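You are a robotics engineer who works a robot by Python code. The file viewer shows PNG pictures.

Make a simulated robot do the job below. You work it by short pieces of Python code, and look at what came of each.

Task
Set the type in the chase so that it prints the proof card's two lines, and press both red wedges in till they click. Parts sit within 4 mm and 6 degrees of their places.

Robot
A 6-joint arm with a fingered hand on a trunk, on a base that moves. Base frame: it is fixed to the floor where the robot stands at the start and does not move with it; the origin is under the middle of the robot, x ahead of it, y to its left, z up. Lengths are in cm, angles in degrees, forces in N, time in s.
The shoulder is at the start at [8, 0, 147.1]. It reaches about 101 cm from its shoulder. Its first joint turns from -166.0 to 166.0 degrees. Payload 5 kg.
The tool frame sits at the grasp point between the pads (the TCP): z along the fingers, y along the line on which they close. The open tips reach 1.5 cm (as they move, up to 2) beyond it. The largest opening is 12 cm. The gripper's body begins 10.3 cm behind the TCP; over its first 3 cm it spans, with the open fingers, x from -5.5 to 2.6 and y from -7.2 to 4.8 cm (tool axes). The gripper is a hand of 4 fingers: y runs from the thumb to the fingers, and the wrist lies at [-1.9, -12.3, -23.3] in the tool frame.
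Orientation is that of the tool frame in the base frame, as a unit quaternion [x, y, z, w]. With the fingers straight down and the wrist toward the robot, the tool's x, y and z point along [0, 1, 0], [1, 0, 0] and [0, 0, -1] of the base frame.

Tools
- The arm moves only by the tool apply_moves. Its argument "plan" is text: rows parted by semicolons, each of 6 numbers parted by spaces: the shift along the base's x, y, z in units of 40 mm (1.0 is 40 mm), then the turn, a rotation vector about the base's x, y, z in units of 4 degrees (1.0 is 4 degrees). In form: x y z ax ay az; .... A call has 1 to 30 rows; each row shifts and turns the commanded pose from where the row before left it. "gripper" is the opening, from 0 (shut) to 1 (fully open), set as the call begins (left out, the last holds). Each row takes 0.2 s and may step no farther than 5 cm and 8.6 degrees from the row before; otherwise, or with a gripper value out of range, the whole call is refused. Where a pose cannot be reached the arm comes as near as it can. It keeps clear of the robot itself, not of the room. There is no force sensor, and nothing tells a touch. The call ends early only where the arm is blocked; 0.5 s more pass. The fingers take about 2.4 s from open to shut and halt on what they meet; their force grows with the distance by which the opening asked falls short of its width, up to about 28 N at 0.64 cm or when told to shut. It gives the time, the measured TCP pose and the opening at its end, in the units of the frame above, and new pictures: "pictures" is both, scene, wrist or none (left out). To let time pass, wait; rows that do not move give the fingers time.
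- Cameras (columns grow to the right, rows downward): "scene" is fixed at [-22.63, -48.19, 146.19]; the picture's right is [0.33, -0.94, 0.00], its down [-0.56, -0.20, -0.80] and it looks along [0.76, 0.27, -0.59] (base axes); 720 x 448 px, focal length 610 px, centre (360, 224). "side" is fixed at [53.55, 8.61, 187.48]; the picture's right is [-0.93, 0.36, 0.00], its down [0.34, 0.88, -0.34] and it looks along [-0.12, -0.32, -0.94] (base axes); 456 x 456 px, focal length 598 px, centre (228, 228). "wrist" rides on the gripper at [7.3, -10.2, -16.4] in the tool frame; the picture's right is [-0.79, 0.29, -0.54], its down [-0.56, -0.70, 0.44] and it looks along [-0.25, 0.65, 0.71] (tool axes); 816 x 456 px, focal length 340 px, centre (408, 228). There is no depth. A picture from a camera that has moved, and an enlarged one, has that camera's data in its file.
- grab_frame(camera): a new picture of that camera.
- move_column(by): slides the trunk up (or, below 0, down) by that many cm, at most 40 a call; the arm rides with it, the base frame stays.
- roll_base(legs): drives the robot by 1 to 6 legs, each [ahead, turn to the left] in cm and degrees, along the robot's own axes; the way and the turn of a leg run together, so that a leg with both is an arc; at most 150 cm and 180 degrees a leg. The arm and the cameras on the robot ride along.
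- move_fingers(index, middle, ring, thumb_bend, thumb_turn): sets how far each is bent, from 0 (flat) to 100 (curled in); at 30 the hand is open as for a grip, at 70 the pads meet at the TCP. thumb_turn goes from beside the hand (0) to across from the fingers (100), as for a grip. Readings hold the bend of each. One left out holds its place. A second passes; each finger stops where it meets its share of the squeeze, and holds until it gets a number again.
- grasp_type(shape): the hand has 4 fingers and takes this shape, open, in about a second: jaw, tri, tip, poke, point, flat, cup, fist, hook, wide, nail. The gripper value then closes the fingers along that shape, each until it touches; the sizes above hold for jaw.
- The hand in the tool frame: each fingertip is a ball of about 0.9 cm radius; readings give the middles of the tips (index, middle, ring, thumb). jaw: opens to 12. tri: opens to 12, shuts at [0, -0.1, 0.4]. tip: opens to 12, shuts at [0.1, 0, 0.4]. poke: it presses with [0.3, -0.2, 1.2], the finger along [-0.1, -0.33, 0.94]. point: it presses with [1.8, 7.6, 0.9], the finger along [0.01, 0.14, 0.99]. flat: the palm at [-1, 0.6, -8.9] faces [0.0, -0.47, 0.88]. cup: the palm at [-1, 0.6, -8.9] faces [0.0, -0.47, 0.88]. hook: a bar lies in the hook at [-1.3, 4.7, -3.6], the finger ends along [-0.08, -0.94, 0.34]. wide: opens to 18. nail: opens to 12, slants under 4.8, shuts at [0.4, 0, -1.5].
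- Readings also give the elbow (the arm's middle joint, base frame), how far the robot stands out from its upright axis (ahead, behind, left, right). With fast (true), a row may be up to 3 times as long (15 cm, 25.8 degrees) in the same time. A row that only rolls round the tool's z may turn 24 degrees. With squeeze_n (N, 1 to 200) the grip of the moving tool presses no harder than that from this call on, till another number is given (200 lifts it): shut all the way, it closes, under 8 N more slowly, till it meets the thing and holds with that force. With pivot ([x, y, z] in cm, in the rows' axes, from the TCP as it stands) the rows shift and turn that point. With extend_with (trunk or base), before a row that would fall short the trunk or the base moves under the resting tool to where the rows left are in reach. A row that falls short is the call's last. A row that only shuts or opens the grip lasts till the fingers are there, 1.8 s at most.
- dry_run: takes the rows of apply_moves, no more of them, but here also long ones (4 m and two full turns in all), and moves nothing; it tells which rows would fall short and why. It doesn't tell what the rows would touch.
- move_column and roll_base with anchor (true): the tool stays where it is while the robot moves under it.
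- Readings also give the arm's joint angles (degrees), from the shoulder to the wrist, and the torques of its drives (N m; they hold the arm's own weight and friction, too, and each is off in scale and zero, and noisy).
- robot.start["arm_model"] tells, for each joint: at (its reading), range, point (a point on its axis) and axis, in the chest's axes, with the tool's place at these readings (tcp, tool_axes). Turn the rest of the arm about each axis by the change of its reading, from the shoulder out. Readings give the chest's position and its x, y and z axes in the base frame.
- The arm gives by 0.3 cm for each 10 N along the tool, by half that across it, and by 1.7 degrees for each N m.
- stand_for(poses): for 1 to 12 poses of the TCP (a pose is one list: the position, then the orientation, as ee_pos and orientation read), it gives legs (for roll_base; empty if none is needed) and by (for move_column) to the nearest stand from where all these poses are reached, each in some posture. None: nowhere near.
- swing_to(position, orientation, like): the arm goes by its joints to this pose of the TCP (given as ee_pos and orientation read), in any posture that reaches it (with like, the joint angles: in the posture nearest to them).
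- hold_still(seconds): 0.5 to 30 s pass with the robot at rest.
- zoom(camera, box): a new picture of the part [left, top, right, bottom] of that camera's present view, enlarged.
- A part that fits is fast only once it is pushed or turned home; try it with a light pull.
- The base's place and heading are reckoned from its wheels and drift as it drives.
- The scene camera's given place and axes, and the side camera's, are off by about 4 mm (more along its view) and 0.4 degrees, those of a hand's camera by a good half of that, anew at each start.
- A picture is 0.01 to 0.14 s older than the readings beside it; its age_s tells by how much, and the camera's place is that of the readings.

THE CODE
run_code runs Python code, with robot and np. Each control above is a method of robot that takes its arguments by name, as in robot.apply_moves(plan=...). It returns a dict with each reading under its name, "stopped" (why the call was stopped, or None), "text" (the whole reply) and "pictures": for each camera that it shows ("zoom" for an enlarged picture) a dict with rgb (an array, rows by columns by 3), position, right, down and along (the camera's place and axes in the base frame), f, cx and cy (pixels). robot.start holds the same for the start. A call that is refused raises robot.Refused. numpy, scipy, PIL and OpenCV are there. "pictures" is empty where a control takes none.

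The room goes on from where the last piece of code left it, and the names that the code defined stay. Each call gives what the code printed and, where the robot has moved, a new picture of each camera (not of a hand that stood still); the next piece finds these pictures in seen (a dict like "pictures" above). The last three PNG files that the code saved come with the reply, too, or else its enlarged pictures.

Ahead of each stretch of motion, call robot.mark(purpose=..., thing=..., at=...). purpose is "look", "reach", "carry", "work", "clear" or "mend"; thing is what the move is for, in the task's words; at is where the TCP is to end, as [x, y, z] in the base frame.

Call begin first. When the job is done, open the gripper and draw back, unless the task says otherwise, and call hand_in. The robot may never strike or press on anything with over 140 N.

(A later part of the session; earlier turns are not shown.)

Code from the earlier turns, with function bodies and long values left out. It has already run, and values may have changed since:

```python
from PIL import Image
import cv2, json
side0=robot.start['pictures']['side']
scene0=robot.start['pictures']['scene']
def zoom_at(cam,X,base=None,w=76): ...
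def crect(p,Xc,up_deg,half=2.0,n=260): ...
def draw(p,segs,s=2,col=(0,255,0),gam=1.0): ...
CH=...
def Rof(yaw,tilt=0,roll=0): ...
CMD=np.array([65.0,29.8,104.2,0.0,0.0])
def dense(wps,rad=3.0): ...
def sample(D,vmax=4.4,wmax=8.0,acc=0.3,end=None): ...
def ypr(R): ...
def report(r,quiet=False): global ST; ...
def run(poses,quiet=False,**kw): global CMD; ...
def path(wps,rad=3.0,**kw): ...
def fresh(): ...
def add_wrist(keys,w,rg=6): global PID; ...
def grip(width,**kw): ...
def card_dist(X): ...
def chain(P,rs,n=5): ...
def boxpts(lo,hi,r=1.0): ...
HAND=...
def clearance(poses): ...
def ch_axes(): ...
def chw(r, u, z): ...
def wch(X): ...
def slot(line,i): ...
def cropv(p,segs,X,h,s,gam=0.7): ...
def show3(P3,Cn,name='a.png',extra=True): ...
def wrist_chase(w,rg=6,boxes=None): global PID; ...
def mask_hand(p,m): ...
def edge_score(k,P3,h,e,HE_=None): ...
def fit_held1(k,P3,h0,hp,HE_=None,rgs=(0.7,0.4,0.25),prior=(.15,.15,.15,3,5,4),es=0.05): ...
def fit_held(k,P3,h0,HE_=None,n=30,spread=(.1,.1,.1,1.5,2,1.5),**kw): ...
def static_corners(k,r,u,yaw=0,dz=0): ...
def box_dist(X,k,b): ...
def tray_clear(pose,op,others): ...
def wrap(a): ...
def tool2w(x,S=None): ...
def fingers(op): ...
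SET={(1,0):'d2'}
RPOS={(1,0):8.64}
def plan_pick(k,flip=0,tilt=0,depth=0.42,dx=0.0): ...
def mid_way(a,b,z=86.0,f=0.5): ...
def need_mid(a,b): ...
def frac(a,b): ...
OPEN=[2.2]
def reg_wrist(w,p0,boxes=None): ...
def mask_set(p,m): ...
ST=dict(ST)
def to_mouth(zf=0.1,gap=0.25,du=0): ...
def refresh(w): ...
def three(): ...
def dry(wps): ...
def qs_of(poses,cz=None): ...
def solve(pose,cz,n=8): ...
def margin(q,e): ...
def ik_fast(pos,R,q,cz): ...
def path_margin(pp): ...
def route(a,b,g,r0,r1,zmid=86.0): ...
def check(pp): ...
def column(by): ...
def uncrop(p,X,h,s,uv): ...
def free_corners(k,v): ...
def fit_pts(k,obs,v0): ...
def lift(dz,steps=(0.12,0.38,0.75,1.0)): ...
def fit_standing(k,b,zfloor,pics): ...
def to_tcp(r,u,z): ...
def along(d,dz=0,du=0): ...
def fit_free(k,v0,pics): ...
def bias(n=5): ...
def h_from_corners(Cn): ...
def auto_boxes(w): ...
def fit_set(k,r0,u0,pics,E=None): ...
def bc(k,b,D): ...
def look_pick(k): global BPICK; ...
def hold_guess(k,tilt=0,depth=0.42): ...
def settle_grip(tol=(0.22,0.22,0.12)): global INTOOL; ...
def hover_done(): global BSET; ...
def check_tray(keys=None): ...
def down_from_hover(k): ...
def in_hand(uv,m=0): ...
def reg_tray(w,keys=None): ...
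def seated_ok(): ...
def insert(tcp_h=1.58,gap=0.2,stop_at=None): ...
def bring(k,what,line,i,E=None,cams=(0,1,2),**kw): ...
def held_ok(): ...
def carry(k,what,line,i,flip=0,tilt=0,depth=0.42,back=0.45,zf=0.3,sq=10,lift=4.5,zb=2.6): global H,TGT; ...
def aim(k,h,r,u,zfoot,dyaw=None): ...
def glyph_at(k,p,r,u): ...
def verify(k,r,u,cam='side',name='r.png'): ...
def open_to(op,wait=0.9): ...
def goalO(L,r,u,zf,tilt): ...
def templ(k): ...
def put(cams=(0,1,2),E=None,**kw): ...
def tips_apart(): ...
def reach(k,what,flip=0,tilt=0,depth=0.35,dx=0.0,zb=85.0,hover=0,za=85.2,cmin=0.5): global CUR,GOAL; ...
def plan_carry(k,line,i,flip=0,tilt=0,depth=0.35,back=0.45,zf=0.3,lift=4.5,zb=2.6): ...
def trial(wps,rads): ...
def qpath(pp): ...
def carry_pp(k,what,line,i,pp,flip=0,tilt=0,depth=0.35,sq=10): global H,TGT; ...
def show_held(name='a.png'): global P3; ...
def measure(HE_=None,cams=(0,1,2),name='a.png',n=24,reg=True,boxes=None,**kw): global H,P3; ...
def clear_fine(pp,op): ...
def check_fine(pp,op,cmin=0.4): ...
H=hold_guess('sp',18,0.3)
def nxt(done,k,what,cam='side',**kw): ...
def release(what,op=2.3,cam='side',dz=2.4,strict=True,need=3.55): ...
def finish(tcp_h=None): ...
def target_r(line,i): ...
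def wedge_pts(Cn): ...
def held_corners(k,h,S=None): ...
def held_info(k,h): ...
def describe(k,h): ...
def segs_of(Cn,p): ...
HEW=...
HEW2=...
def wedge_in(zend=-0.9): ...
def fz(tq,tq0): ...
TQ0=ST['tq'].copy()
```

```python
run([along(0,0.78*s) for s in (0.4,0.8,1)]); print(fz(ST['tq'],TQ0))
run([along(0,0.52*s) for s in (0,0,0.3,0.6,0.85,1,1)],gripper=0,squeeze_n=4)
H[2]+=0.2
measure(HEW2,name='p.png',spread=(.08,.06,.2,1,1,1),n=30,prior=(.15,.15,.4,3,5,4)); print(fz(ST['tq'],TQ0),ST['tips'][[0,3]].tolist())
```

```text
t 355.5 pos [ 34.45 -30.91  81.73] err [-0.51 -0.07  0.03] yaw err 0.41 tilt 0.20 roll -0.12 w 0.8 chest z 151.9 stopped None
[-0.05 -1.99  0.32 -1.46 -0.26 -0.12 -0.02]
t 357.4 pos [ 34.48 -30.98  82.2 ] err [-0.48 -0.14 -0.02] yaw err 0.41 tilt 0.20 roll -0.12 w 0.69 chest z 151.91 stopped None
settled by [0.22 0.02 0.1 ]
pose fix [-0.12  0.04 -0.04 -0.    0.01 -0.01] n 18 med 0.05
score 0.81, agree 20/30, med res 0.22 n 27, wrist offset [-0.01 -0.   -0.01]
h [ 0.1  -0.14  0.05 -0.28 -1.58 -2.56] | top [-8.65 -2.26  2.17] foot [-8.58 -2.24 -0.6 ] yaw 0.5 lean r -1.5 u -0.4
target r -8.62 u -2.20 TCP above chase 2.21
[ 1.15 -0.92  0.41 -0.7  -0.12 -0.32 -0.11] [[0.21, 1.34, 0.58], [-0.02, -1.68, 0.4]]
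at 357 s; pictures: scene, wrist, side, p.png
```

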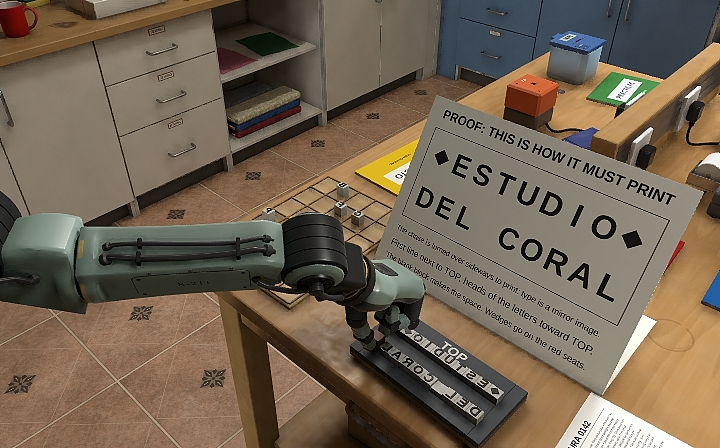

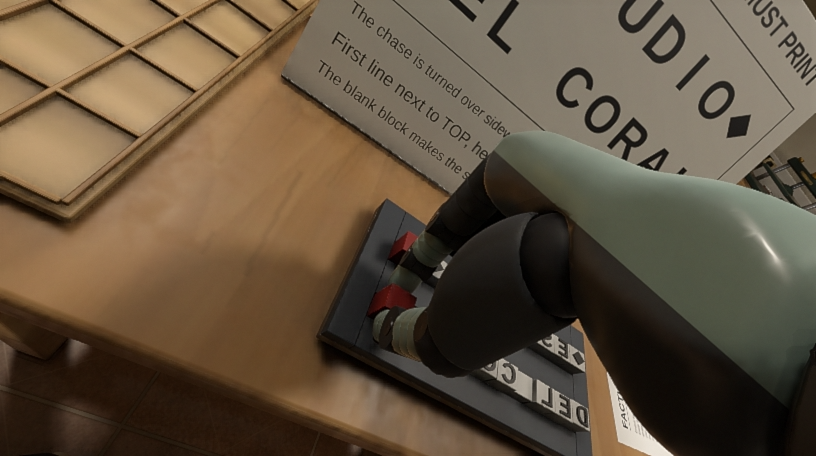

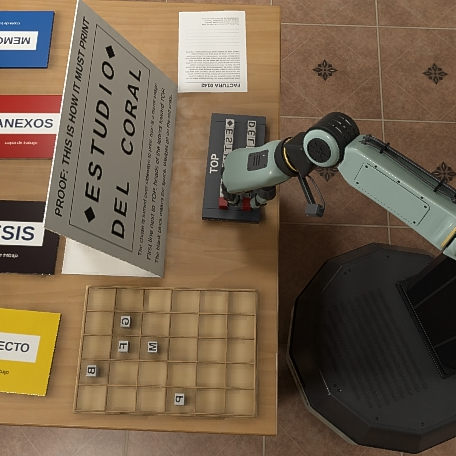

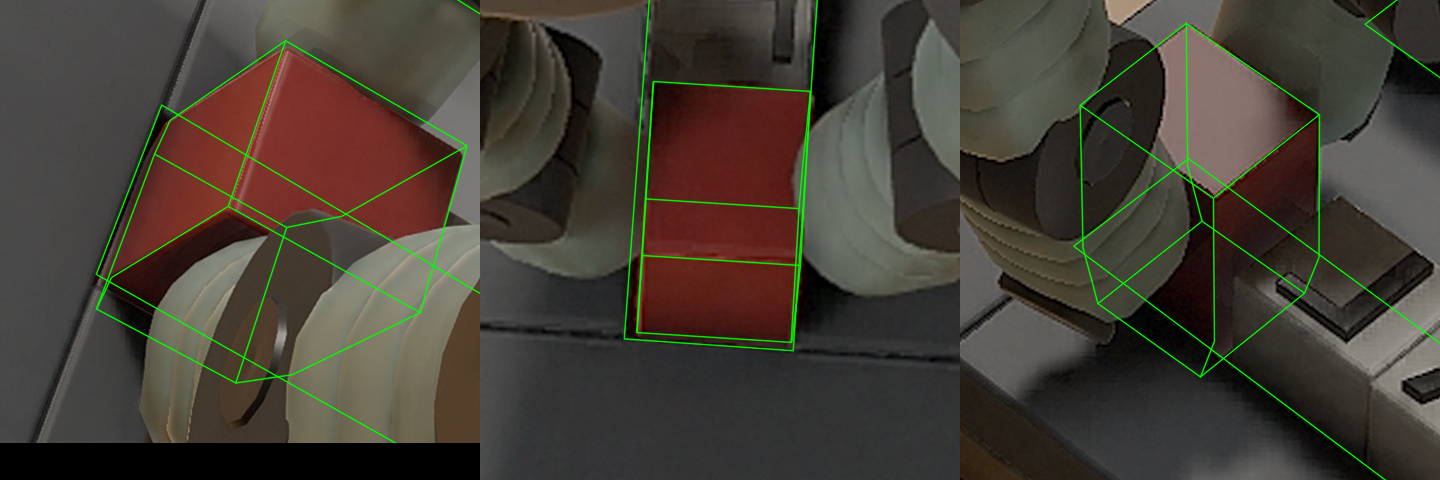

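```python
robot.mark(purpose='mend',thing='red wedge',at=list(chw(-8.62,-2.2,1.75)))
run([along(0,0.9*s) for s in (0,0.2,0.55,0.85,1)],gripper=0,squeeze_n=28)
measure(HEW,n=30,spread=(.08,.08,.1,1.5,1.5,1.5)); print(fz(ST['tq'],TQ0),ST['tips'][[0,3]].tolist())
```

```text
t 358.6 pos [ 34.67 -30.91  83.1 ] err [-0.29 -0.07 -0.02] yaw err 0.41 tilt 0.04 roll -0.16 w 0.64 chest z 151.91 stopped None
settled by [-0.15 -0.07  0.23]
pose fix [ 0.04  0.16 -0.05  0.03 -0.01  0.01] n 19 med 0.06
score 0.81, agree 22/30, med res 0.31 n 41, wrist offset [-0.04  0.   -0.01]
h [ 0.04 -0.05  0.1   0.78  0.02 -2.74] | top [-8.67 -2.23  3.14] foot [-8.67 -2.26  0.38] yaw 0.7 lean r 0.1 u 0.6
target r -8.62 u -2.20 TCP above chase 3.24
[ 0.64  0.48  0.08 -1.3   0.19 -0.12  0.07] [[0.18, 1.34, 0.43], [-0.04, -1.48, 0.27]]
at 359 s; pictures: scene, wrist, side, a.png
```

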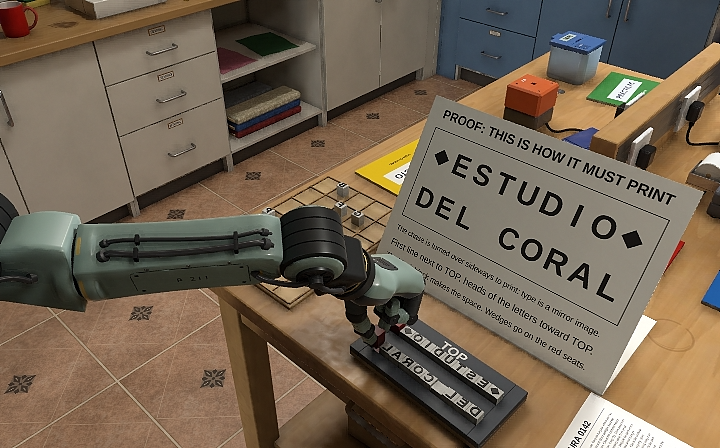

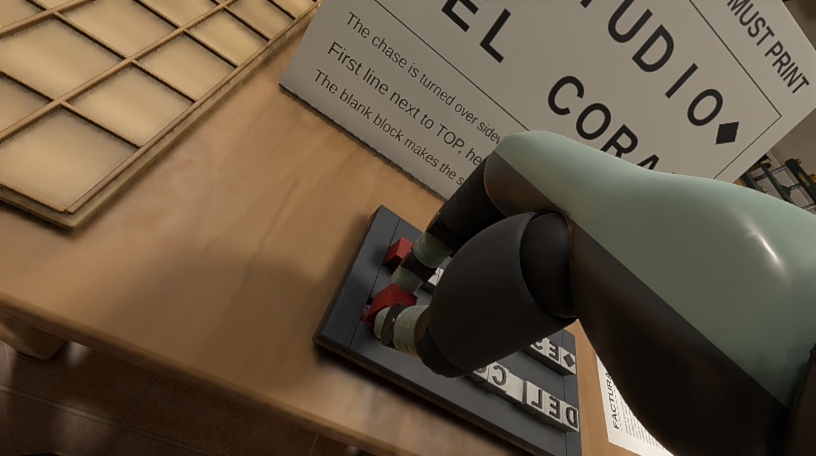

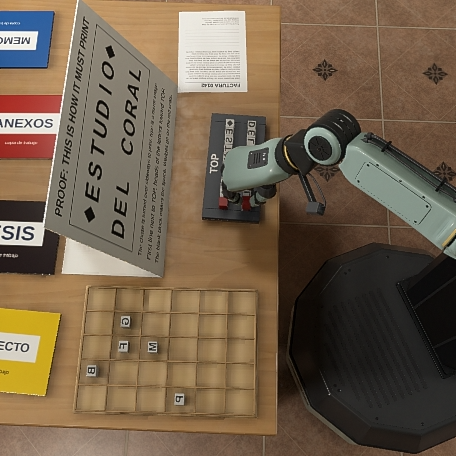

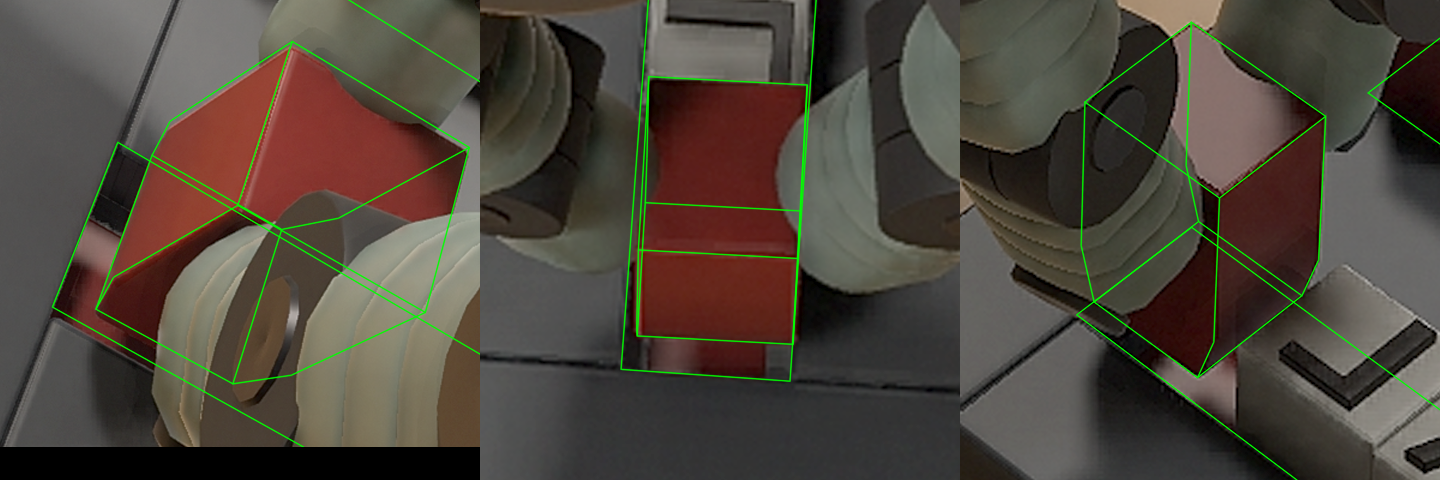

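```python
TQ0=(TQ0+ST['tq'])/2
gs=[aim('w2',H,-8.64,-2.2,z,0) for z in (0.2,0.05,-0.35,-0.75,-0.93)]
ZSEAT=gs[-1][2]
run(gs+[gs[-1]+[0,0,-1.12*s,0,0] for s in (0.2,0.45,0.7,0.9,1,1,1,1)])
measure(HEW2,name='p.png',spread=(.08,.06,.15,1,1,1),n=24,prior=(.15,.15,.3,3,5,4)); print(fz(ST['tq'],TQ0),ST['tips'][[0,3]].tolist())
```

```text
t 361.3 pos [ 34.7  -30.88  81.71] err [-0.29  0.01  1.01] yaw err 0.41 tilt 0.02 roll -0.41 w 0.68 chest z 151.93 stopped None
settled by [-0.03 -0.09  0.03]
pose fix [-0.01  0.02 -0.01 -0.   -0.   -0.01] n 13 med 0.04
score 0.80, agree 8/24, med res 0.26 n 29, wrist offset [-0.01  0.01 -0.02]
h [ 0.11 -0.13 -0.13  2.04 -0.91 -3.03] | top [-8.66 -2.17  1.82] foot [-8.62 -2.25 -0.94] yaw 1.0 lean r -0.8 u 1.6
target r -8.62 u -2.20 TCP above chase 1.69
[ 0.97 -5.21  0.06 -8.11 -2.04 -0.28 -0.47] [[0.22, 1.21, 0.53], [0.15, -1.64, 0.33]]
at 361 s; pictures: scene, wrist, side, p.png
```

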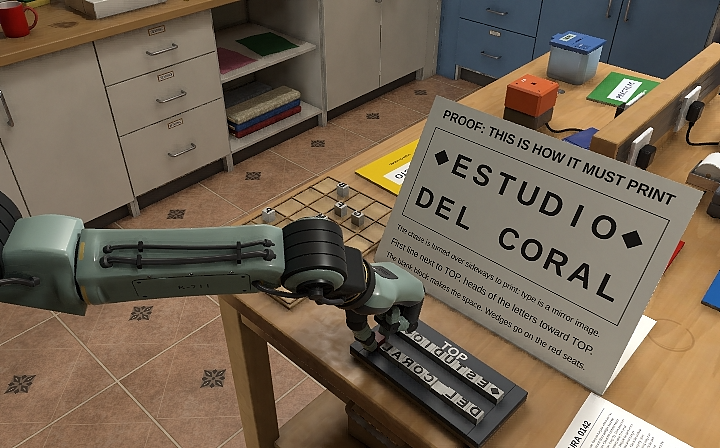

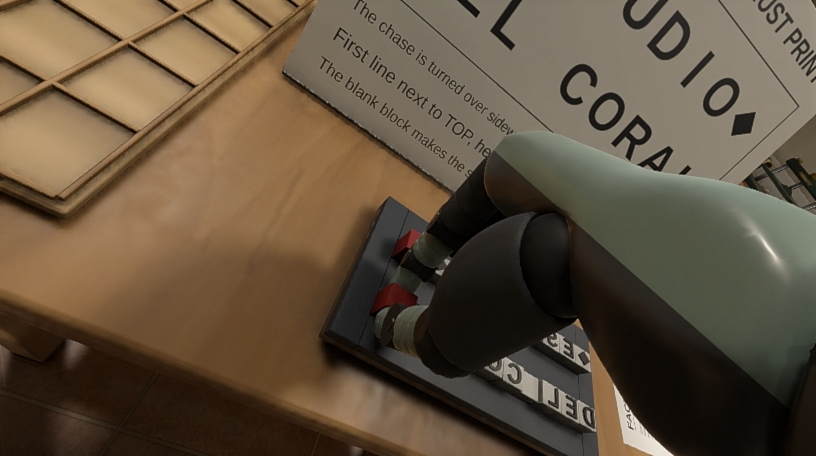

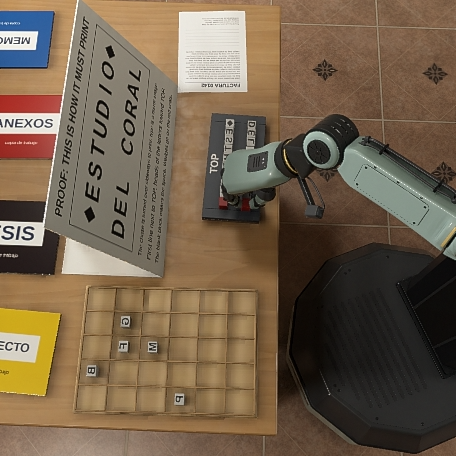

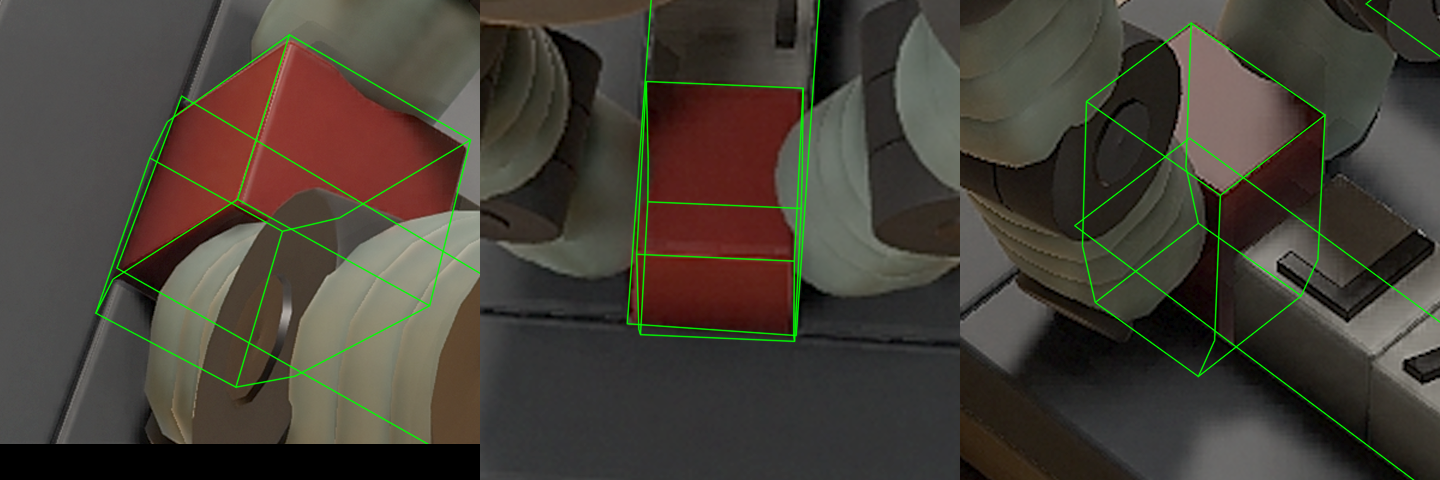

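```python
d=81.60-CMD[2]
run([along(0,d*s) for s in (0.4,0.8,1)]); print(fz(ST['tq'],TQ0))
run([along(0,0.40*s) for s in (0,0,0,0,0,0.3,0.6,0.85,1,1)],gripper=0,squeeze_n=3)
H[2]+=0.2
measure(HEW2,name='p.png',spread=(.08,.06,.2,1,1,1),n=30,prior=(.15,.15,.4,3,5,4)); print(fz(ST['tq'],TQ0),ST['tips'][[0,3]].tolist())
```

```text
t 362.2 pos [ 34.54 -30.85  81.76] err [-0.45  0.04  0.16] yaw err 0.31 tilt 0.14 roll -0.22 w 0.64 chest z 151.94 stopped None
[-0.42 -1.86  0.54 -1.53 -0.46  0.12 -0.13]
t 364.3 pos [ 34.61 -30.84  81.93] err [-0.38  0.05 -0.07] yaw err 0.41 tilt 0.10 roll -0.06 w 0.9 chest z 151.96 stopped None
pose fix [-0.04 -0.01 -0.01 -0.    0.   -0.  ] n 13 med 0.04
score 0.79, agree 14/30, med res 0.17 n 29, wrist offset [-0.02  0.02 -0.02]
h [ 0.08 -0.14  0.07  0.12 -0.98 -3.06] | top [-8.67 -2.23  1.84] foot [-8.63 -2.24 -0.93] yaw 1.0 lean r -0.8 u 0.1
target r -8.62 u -2.20 TCP above chase 1.90
[ 1.22  1.29 -0.03  1.5   0.16  0.43 -0.18] [[0.15, 1.36, 0.6], [-0.07, -1.63, 0.39]]
at 364 s; pictures: scene, wrist, side, p.png
```

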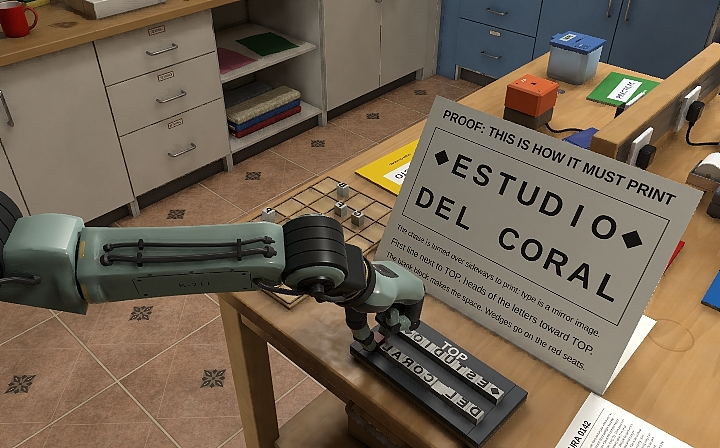

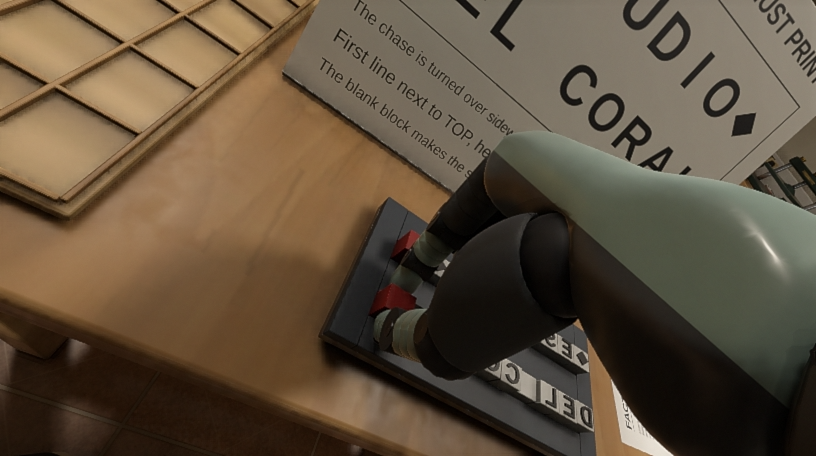

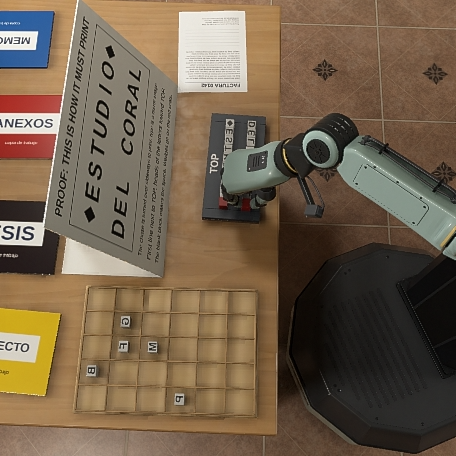

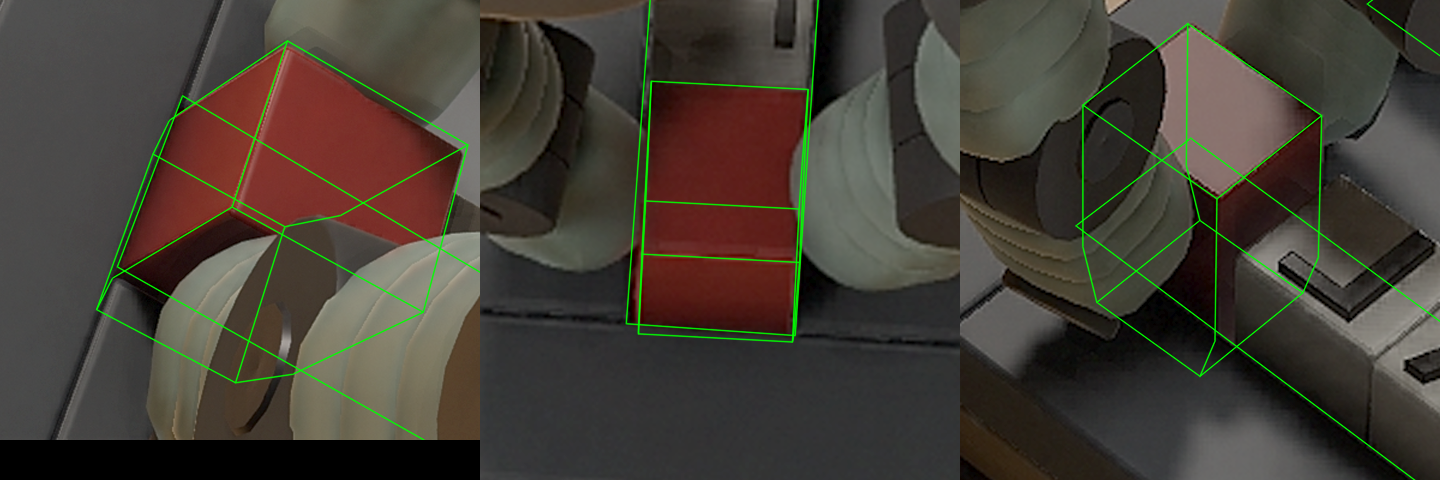

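```python
run([along(0,0.2*s) for s in (0.35,0.7,1,1)])
H[2]+=0.08
measure(HEW2,name='p.png',spread=(.08,.06,.2,1,1,1),n=30,prior=(.15,.15,.4,3,5,4)); print(fz(ST['tq'],TQ0),ST['tips'][[0,3]].tolist())
```

```text
t 365.2 pos [ 34.58 -30.95  82.06] err [-0.41 -0.06 -0.14] yaw err 0.41 tilt 0.10 roll -0.06 w 0.91 chest z 151.97 stopped None
settled by [0.02 0.02 0.07]
pose fix [ 0.02  0.01  0.   -0.01 -0.    0.01] n 14 med 0.04
score 0.79, agree 21/30, med res 0.21 n 29, wrist offset [-0.01  0.01 -0.01]
h [ 0.1  -0.14  0.26 -0.11 -1.15 -2.73] | top [-8.66 -2.22  1.83] foot [-8.62 -2.21 -0.93] yaw 0.7 lean r -1.0 u -0.1
target r -8.62 u -2.20 TCP above chase 2.09
[ 0.46  0.87 -0.21  1.45  0.24  0.37  0.01] [[0.15, 1.36, 0.6], [-0.07, -1.63, 0.39]]
at 365 s; pictures: scene, wrist, side, p.png
```

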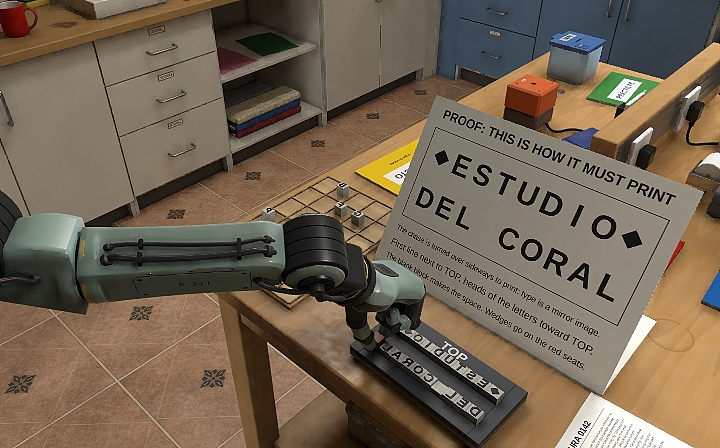

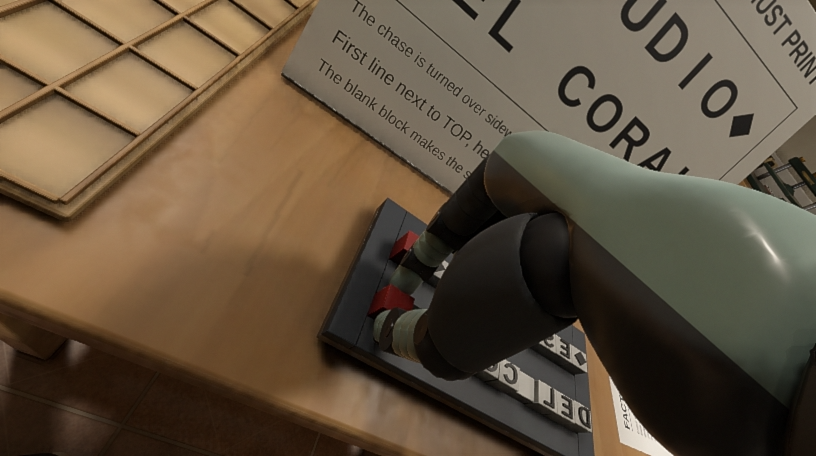

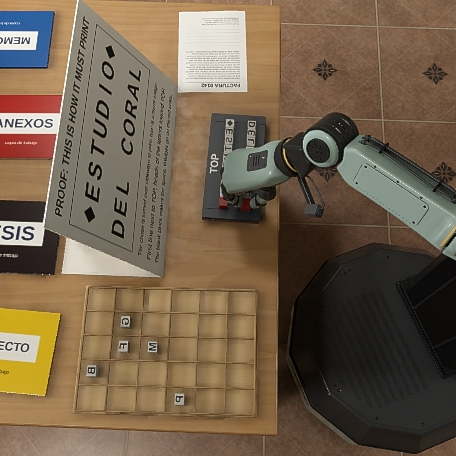

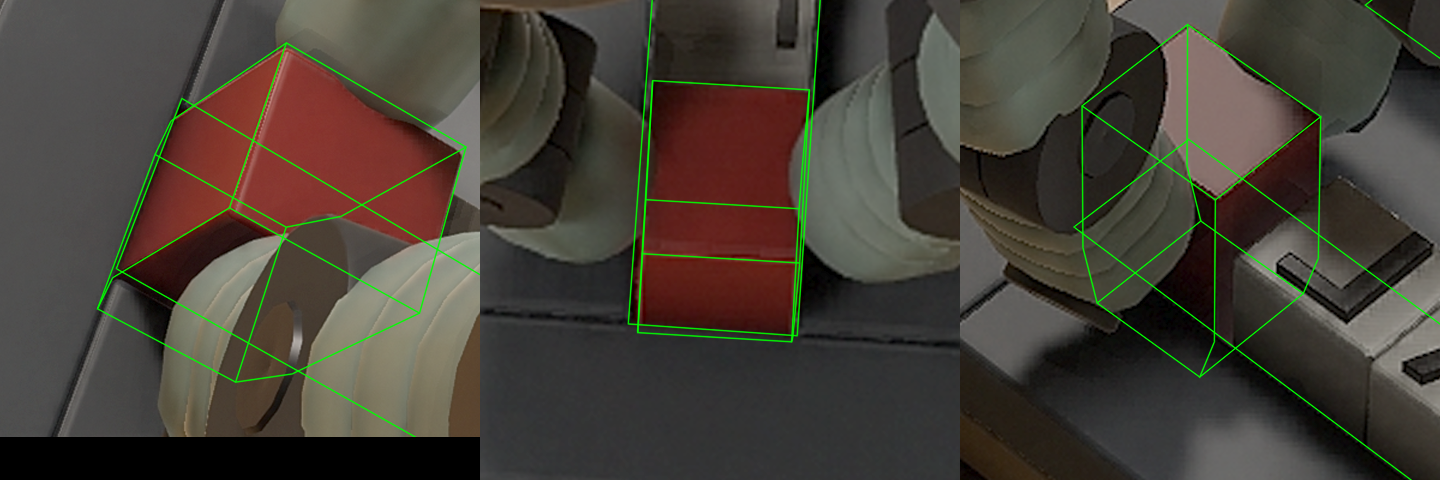

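```python
cands=[np.array(c,float) for c in ([43,-16,94,-25,0],[45,-14,94,-25,0],[42,-20,93,-35,0],[46,-12,94,-30,0])]
def wide_clear(pp):
    F=np.vstack([fingers(12),HAND]); return np.array([(card_dist(p[:3]+F[:,:3]@Rof(p[3],p[4]).T)-F[:,3]).min() for p in pp])
C0=CMD.copy(); up1=CMD+[0,0,2.6,0,0]; pick=None
for c in cands:
    pp=sample(dense([up1,up1+[0.5,1.0,3.5,0,0],c],2.5)); m=path_margin(pp); cl=wide_clear(pp); print(c,len(pp),m.min().round(0),cl.min().round(1))
    if pick is None and m.min()>4 and cl.min()>3: pick=c
assert pick is not None
robot.mark(purpose='clear',thing='red wedge',at=list(pick[:3]))
grip(2.2,squeeze_n=14); OPEN[0]=2.2; report(robot.hold_still(seconds=0.5)); print(tips_apart()); assert tips_apart()>3.7
lift(2.6); SET[(2,9)]='w2'; RPOS[(2,9)]=-8.64
pp=path([CMD+[0.5,1.0,3.5,0,0],pick],2.5); check(pp)
run(pp,gripper=1.0)
```

```text
[ 43. -16.  94. -25.   0.] 8 1.0 9.0
[ 45. -14.  94. -25.   0.] 9 2.0 9.0
[ 42. -20.  93. -35.   0.] 7 3.0 9.0
[ 46. -12.  94. -30.   0.] 9 1.0 9.0
Traceback (most recent call last):
  File "code153", line 8, in <module>
    assert pick is not None
           ^^^^^^^^^^^^^^^^
AssertionError
at 365 s; pictures: none, as the robot has not moved
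```

```python
res=[]
for x,y in [(45,-16),(48,-14),(52,-10),(46,-20),(50,-14)]:
  for z in (90,93):
    for yw in (-25,0):
      c=np.array([x,y,z,yw,0.]); pp=sample(dense([up1,up1+[1.5,1.5,1.8,0,0],c],2.5)); m=path_margin(pp); cl=wide_clear(pp); res.append((c,m.min(),cl.min())); print(c,len(pp),m.min().round(0),cl.min().round(1))
```

```text
[ 45. -16.  90. -25.   0.] 8 4.0 8.5
[ 45. -16.  90.   0.   0.] 8 9.0 8.7
[ 45. -16.  93. -25.   0.] 8 5.0 8.7
[ 45. -16.  93.   0.   0.] 8 9.0 8.7
[ 48. -14.  90. -25.   0.] 9 7.0 7.4
[ 48. -14.  90.   0.   0.] 9 10.0 7.8
[ 48. -14.  93. -25.   0.] 9 7.0 8.5
[ 48. -14.  93.   0.   0.] 9 10.0 8.7
[ 52. -10.  90. -25.   0.] 10 8.0 6.8
[ 52. -10.  90.   0.   0.] 10 10.0 7.1
[ 52. -10.  93. -25.   0.] 10 8.0 7.7
[ 52. -10.  93.   0.   0.] 10 10.0 7.8
[ 46. -20.  90. -25.   0.] 7 10.0 6.2
[ 46. -20.  90.   0.   0.] 8 12.0 7.2
[ 46. -20.  93. -25.   0.] 8 10.0 7.7
[ 46. -20.  93.   0.   0.] 8 12.0 8.4
[ 50. -14.  90. -25.   0.] 9 9.0 6.4
[ 50. -14.  90.   0.   0.] 9 11.0 7.0
[ 50. -14.  93. -25.   0.] 9 9.0 7.5
[ 50. -14.  93.   0.   0.] 9 11.0 7.8
at 365 s; pictures: none, as the robot has not moved
```

```python
pick=np.array([46,-20,93,-10,0.])
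robot.mark(purpose='clear',thing='red wedge',at=list(pick[:3]))
grip(2.2,squeeze_n=14); OPEN[0]=2.2; report(robot.hold_still(seconds=0.5)); print(tips_apart()); assert tips_apart()>3.7
lift(2.6); SET[(2,9)]='w2'; RPOS[(2,9)]=-8.64
pp=path([CMD+[1.5,1.5,1.8,0,0],pick],2.5); check(pp); print(wide_clear(pp).min(),path_margin(pp).min())
run(pp,gripper=1.0)
report(robot.hold_still(seconds=1.0))
pa=zoom_at('side',chw(0,0,1),w=110); pb=zoom_at('scene',chw(0,0,1),w=130)
Image.fromarray(np.hstack([cv2.resize(pa['rgb'],(672,672)),cv2.resize(pb['rgb'],(1080,672))])).save('c.png')
A=crect(pa,chw(0,0,1.25),CH[2],12,960); Image.fromarray(A[220:740,::-1].copy()).save('d.png')
check_tray()
```

```text
t 366.9 pos [ 34.6  -30.94  82.19] err [-0.39 -0.05 -0.01] yaw err 0.41 tilt 0.10 roll -0.06 w 2.23 chest z 151.97 stopped None
t 367.4 pos [ 34.6  -30.94  82.19] err [-0.39 -0.05 -0.01] yaw err 0.41 tilt 0.10 roll -0.06 w 2.23 chest z 151.97 stopped None
4.1
t 368.6 pos [ 34.65 -30.74  84.81] err [-0.34  0.15  0.01] yaw err 0.41 tilt 0.10 roll -0.06 w 2.23 chest z 151.97 stopped None
8 rows; card clearance 11.5; every row is in reach
8.051094253110776 11.443789678787823
t 370.6 pos [ 45.58 -19.94  93.09] err [-0.42  0.06  0.09] yaw err 0.34 tilt -0.19 roll 0.31 w 11.02 chest z 152.03 stopped None
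t 371.7 pos [ 45.61 -20.01  92.93] err [-0.39 -0.01 -0.07] yaw err 0.34 tilt -0.10 roll 0.24 w 11.02 chest z 152.03 stopped None
tray differs at []
at 374 s; pictures: scene, wrist, side, c.png, d.png
```

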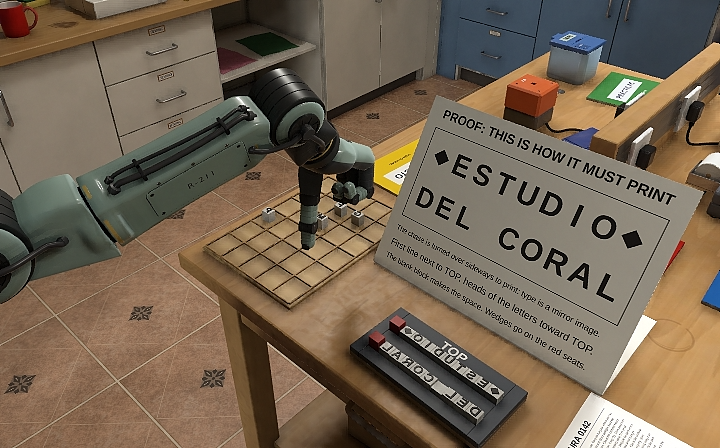

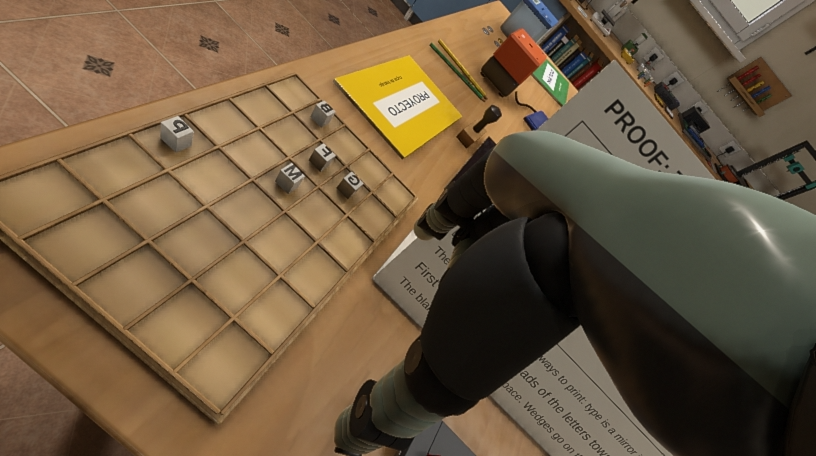

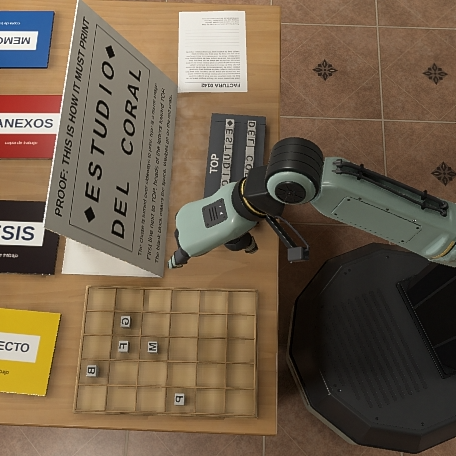

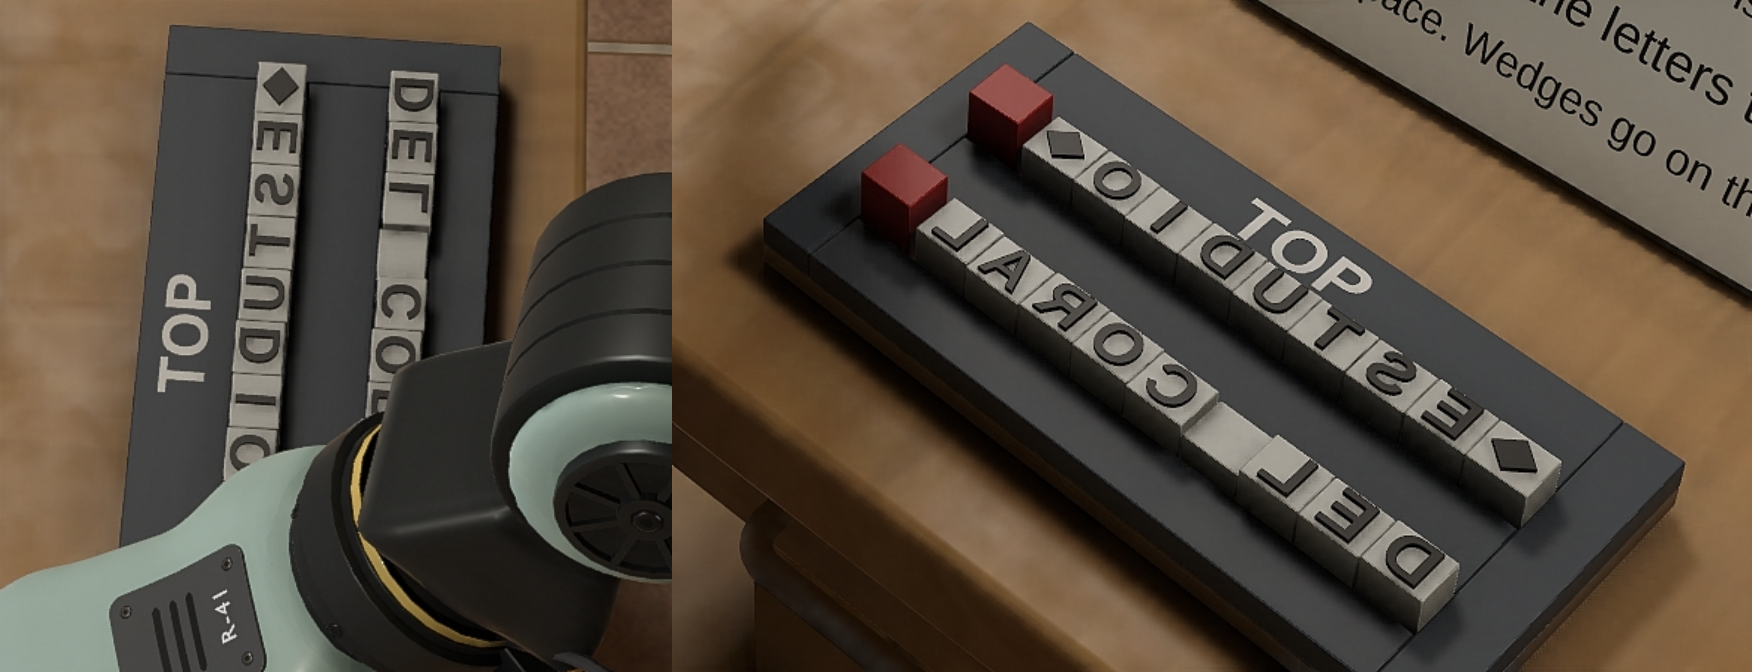

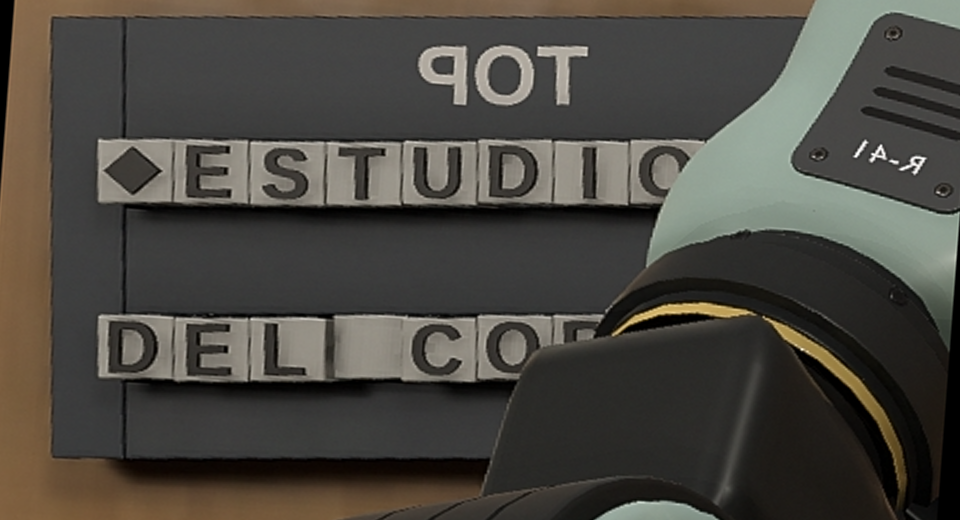

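```python
X=chw(-8.6,0,1); p=zoom_at('scene',X)
sg=[]
for u in (2.2,-2.2):
    Cs=static_corners('w1',-8.65,u); print(wch(Cs)[0].round(2)); sg+=segs_of(Cs,p)
Image.fromarray(draw(p,sg,1)).save('a.png')
s=robot.grab_frame(camera='scene')['pictures']['scene']['rgb']; d=robot.grab_frame(camera='side')['pictures']['side']['rgb']
def dif(a,b): return np.clip(np.abs(cv2.GaussianBlur(a,(5,5),0).astype(float)-cv2.GaussianBlur(b,(5,5),0)).max(2)*3,0,255).astype(np.uint8)
Image.fromarray(np.hstack([dif(s,scene0['rgb']),dif(d,side0['rgb'])[:448]])).save('d.png')
```

```text
[-7.73  2.98  1.83]
[-7.72 -1.42  1.83]
at 377 s; pictures: a.png, d.png
```

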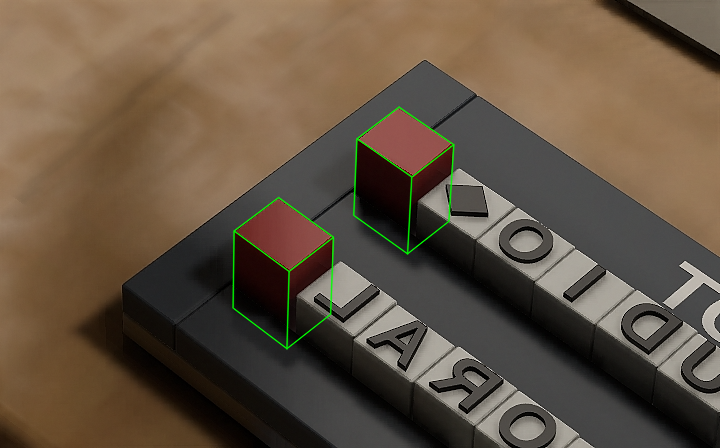

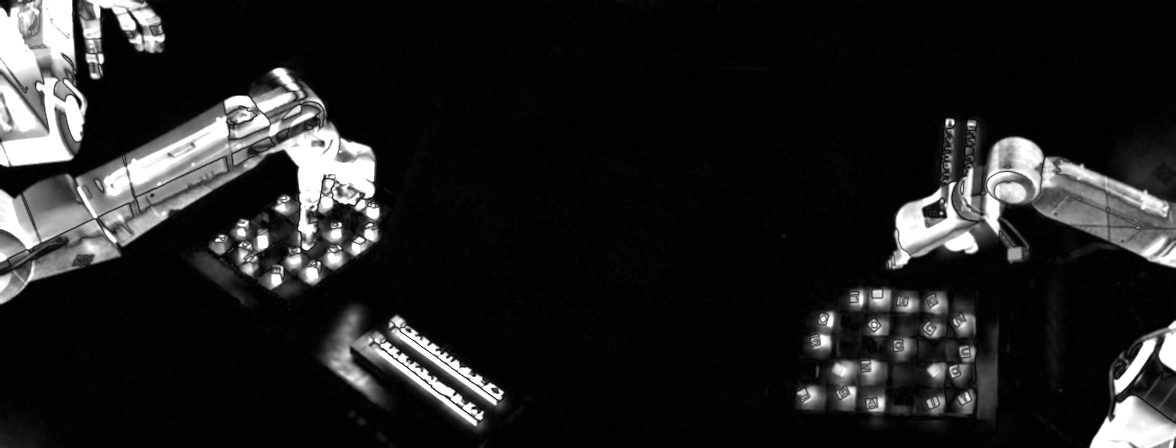

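Request:
hand_in()

```text
Handed in.
```

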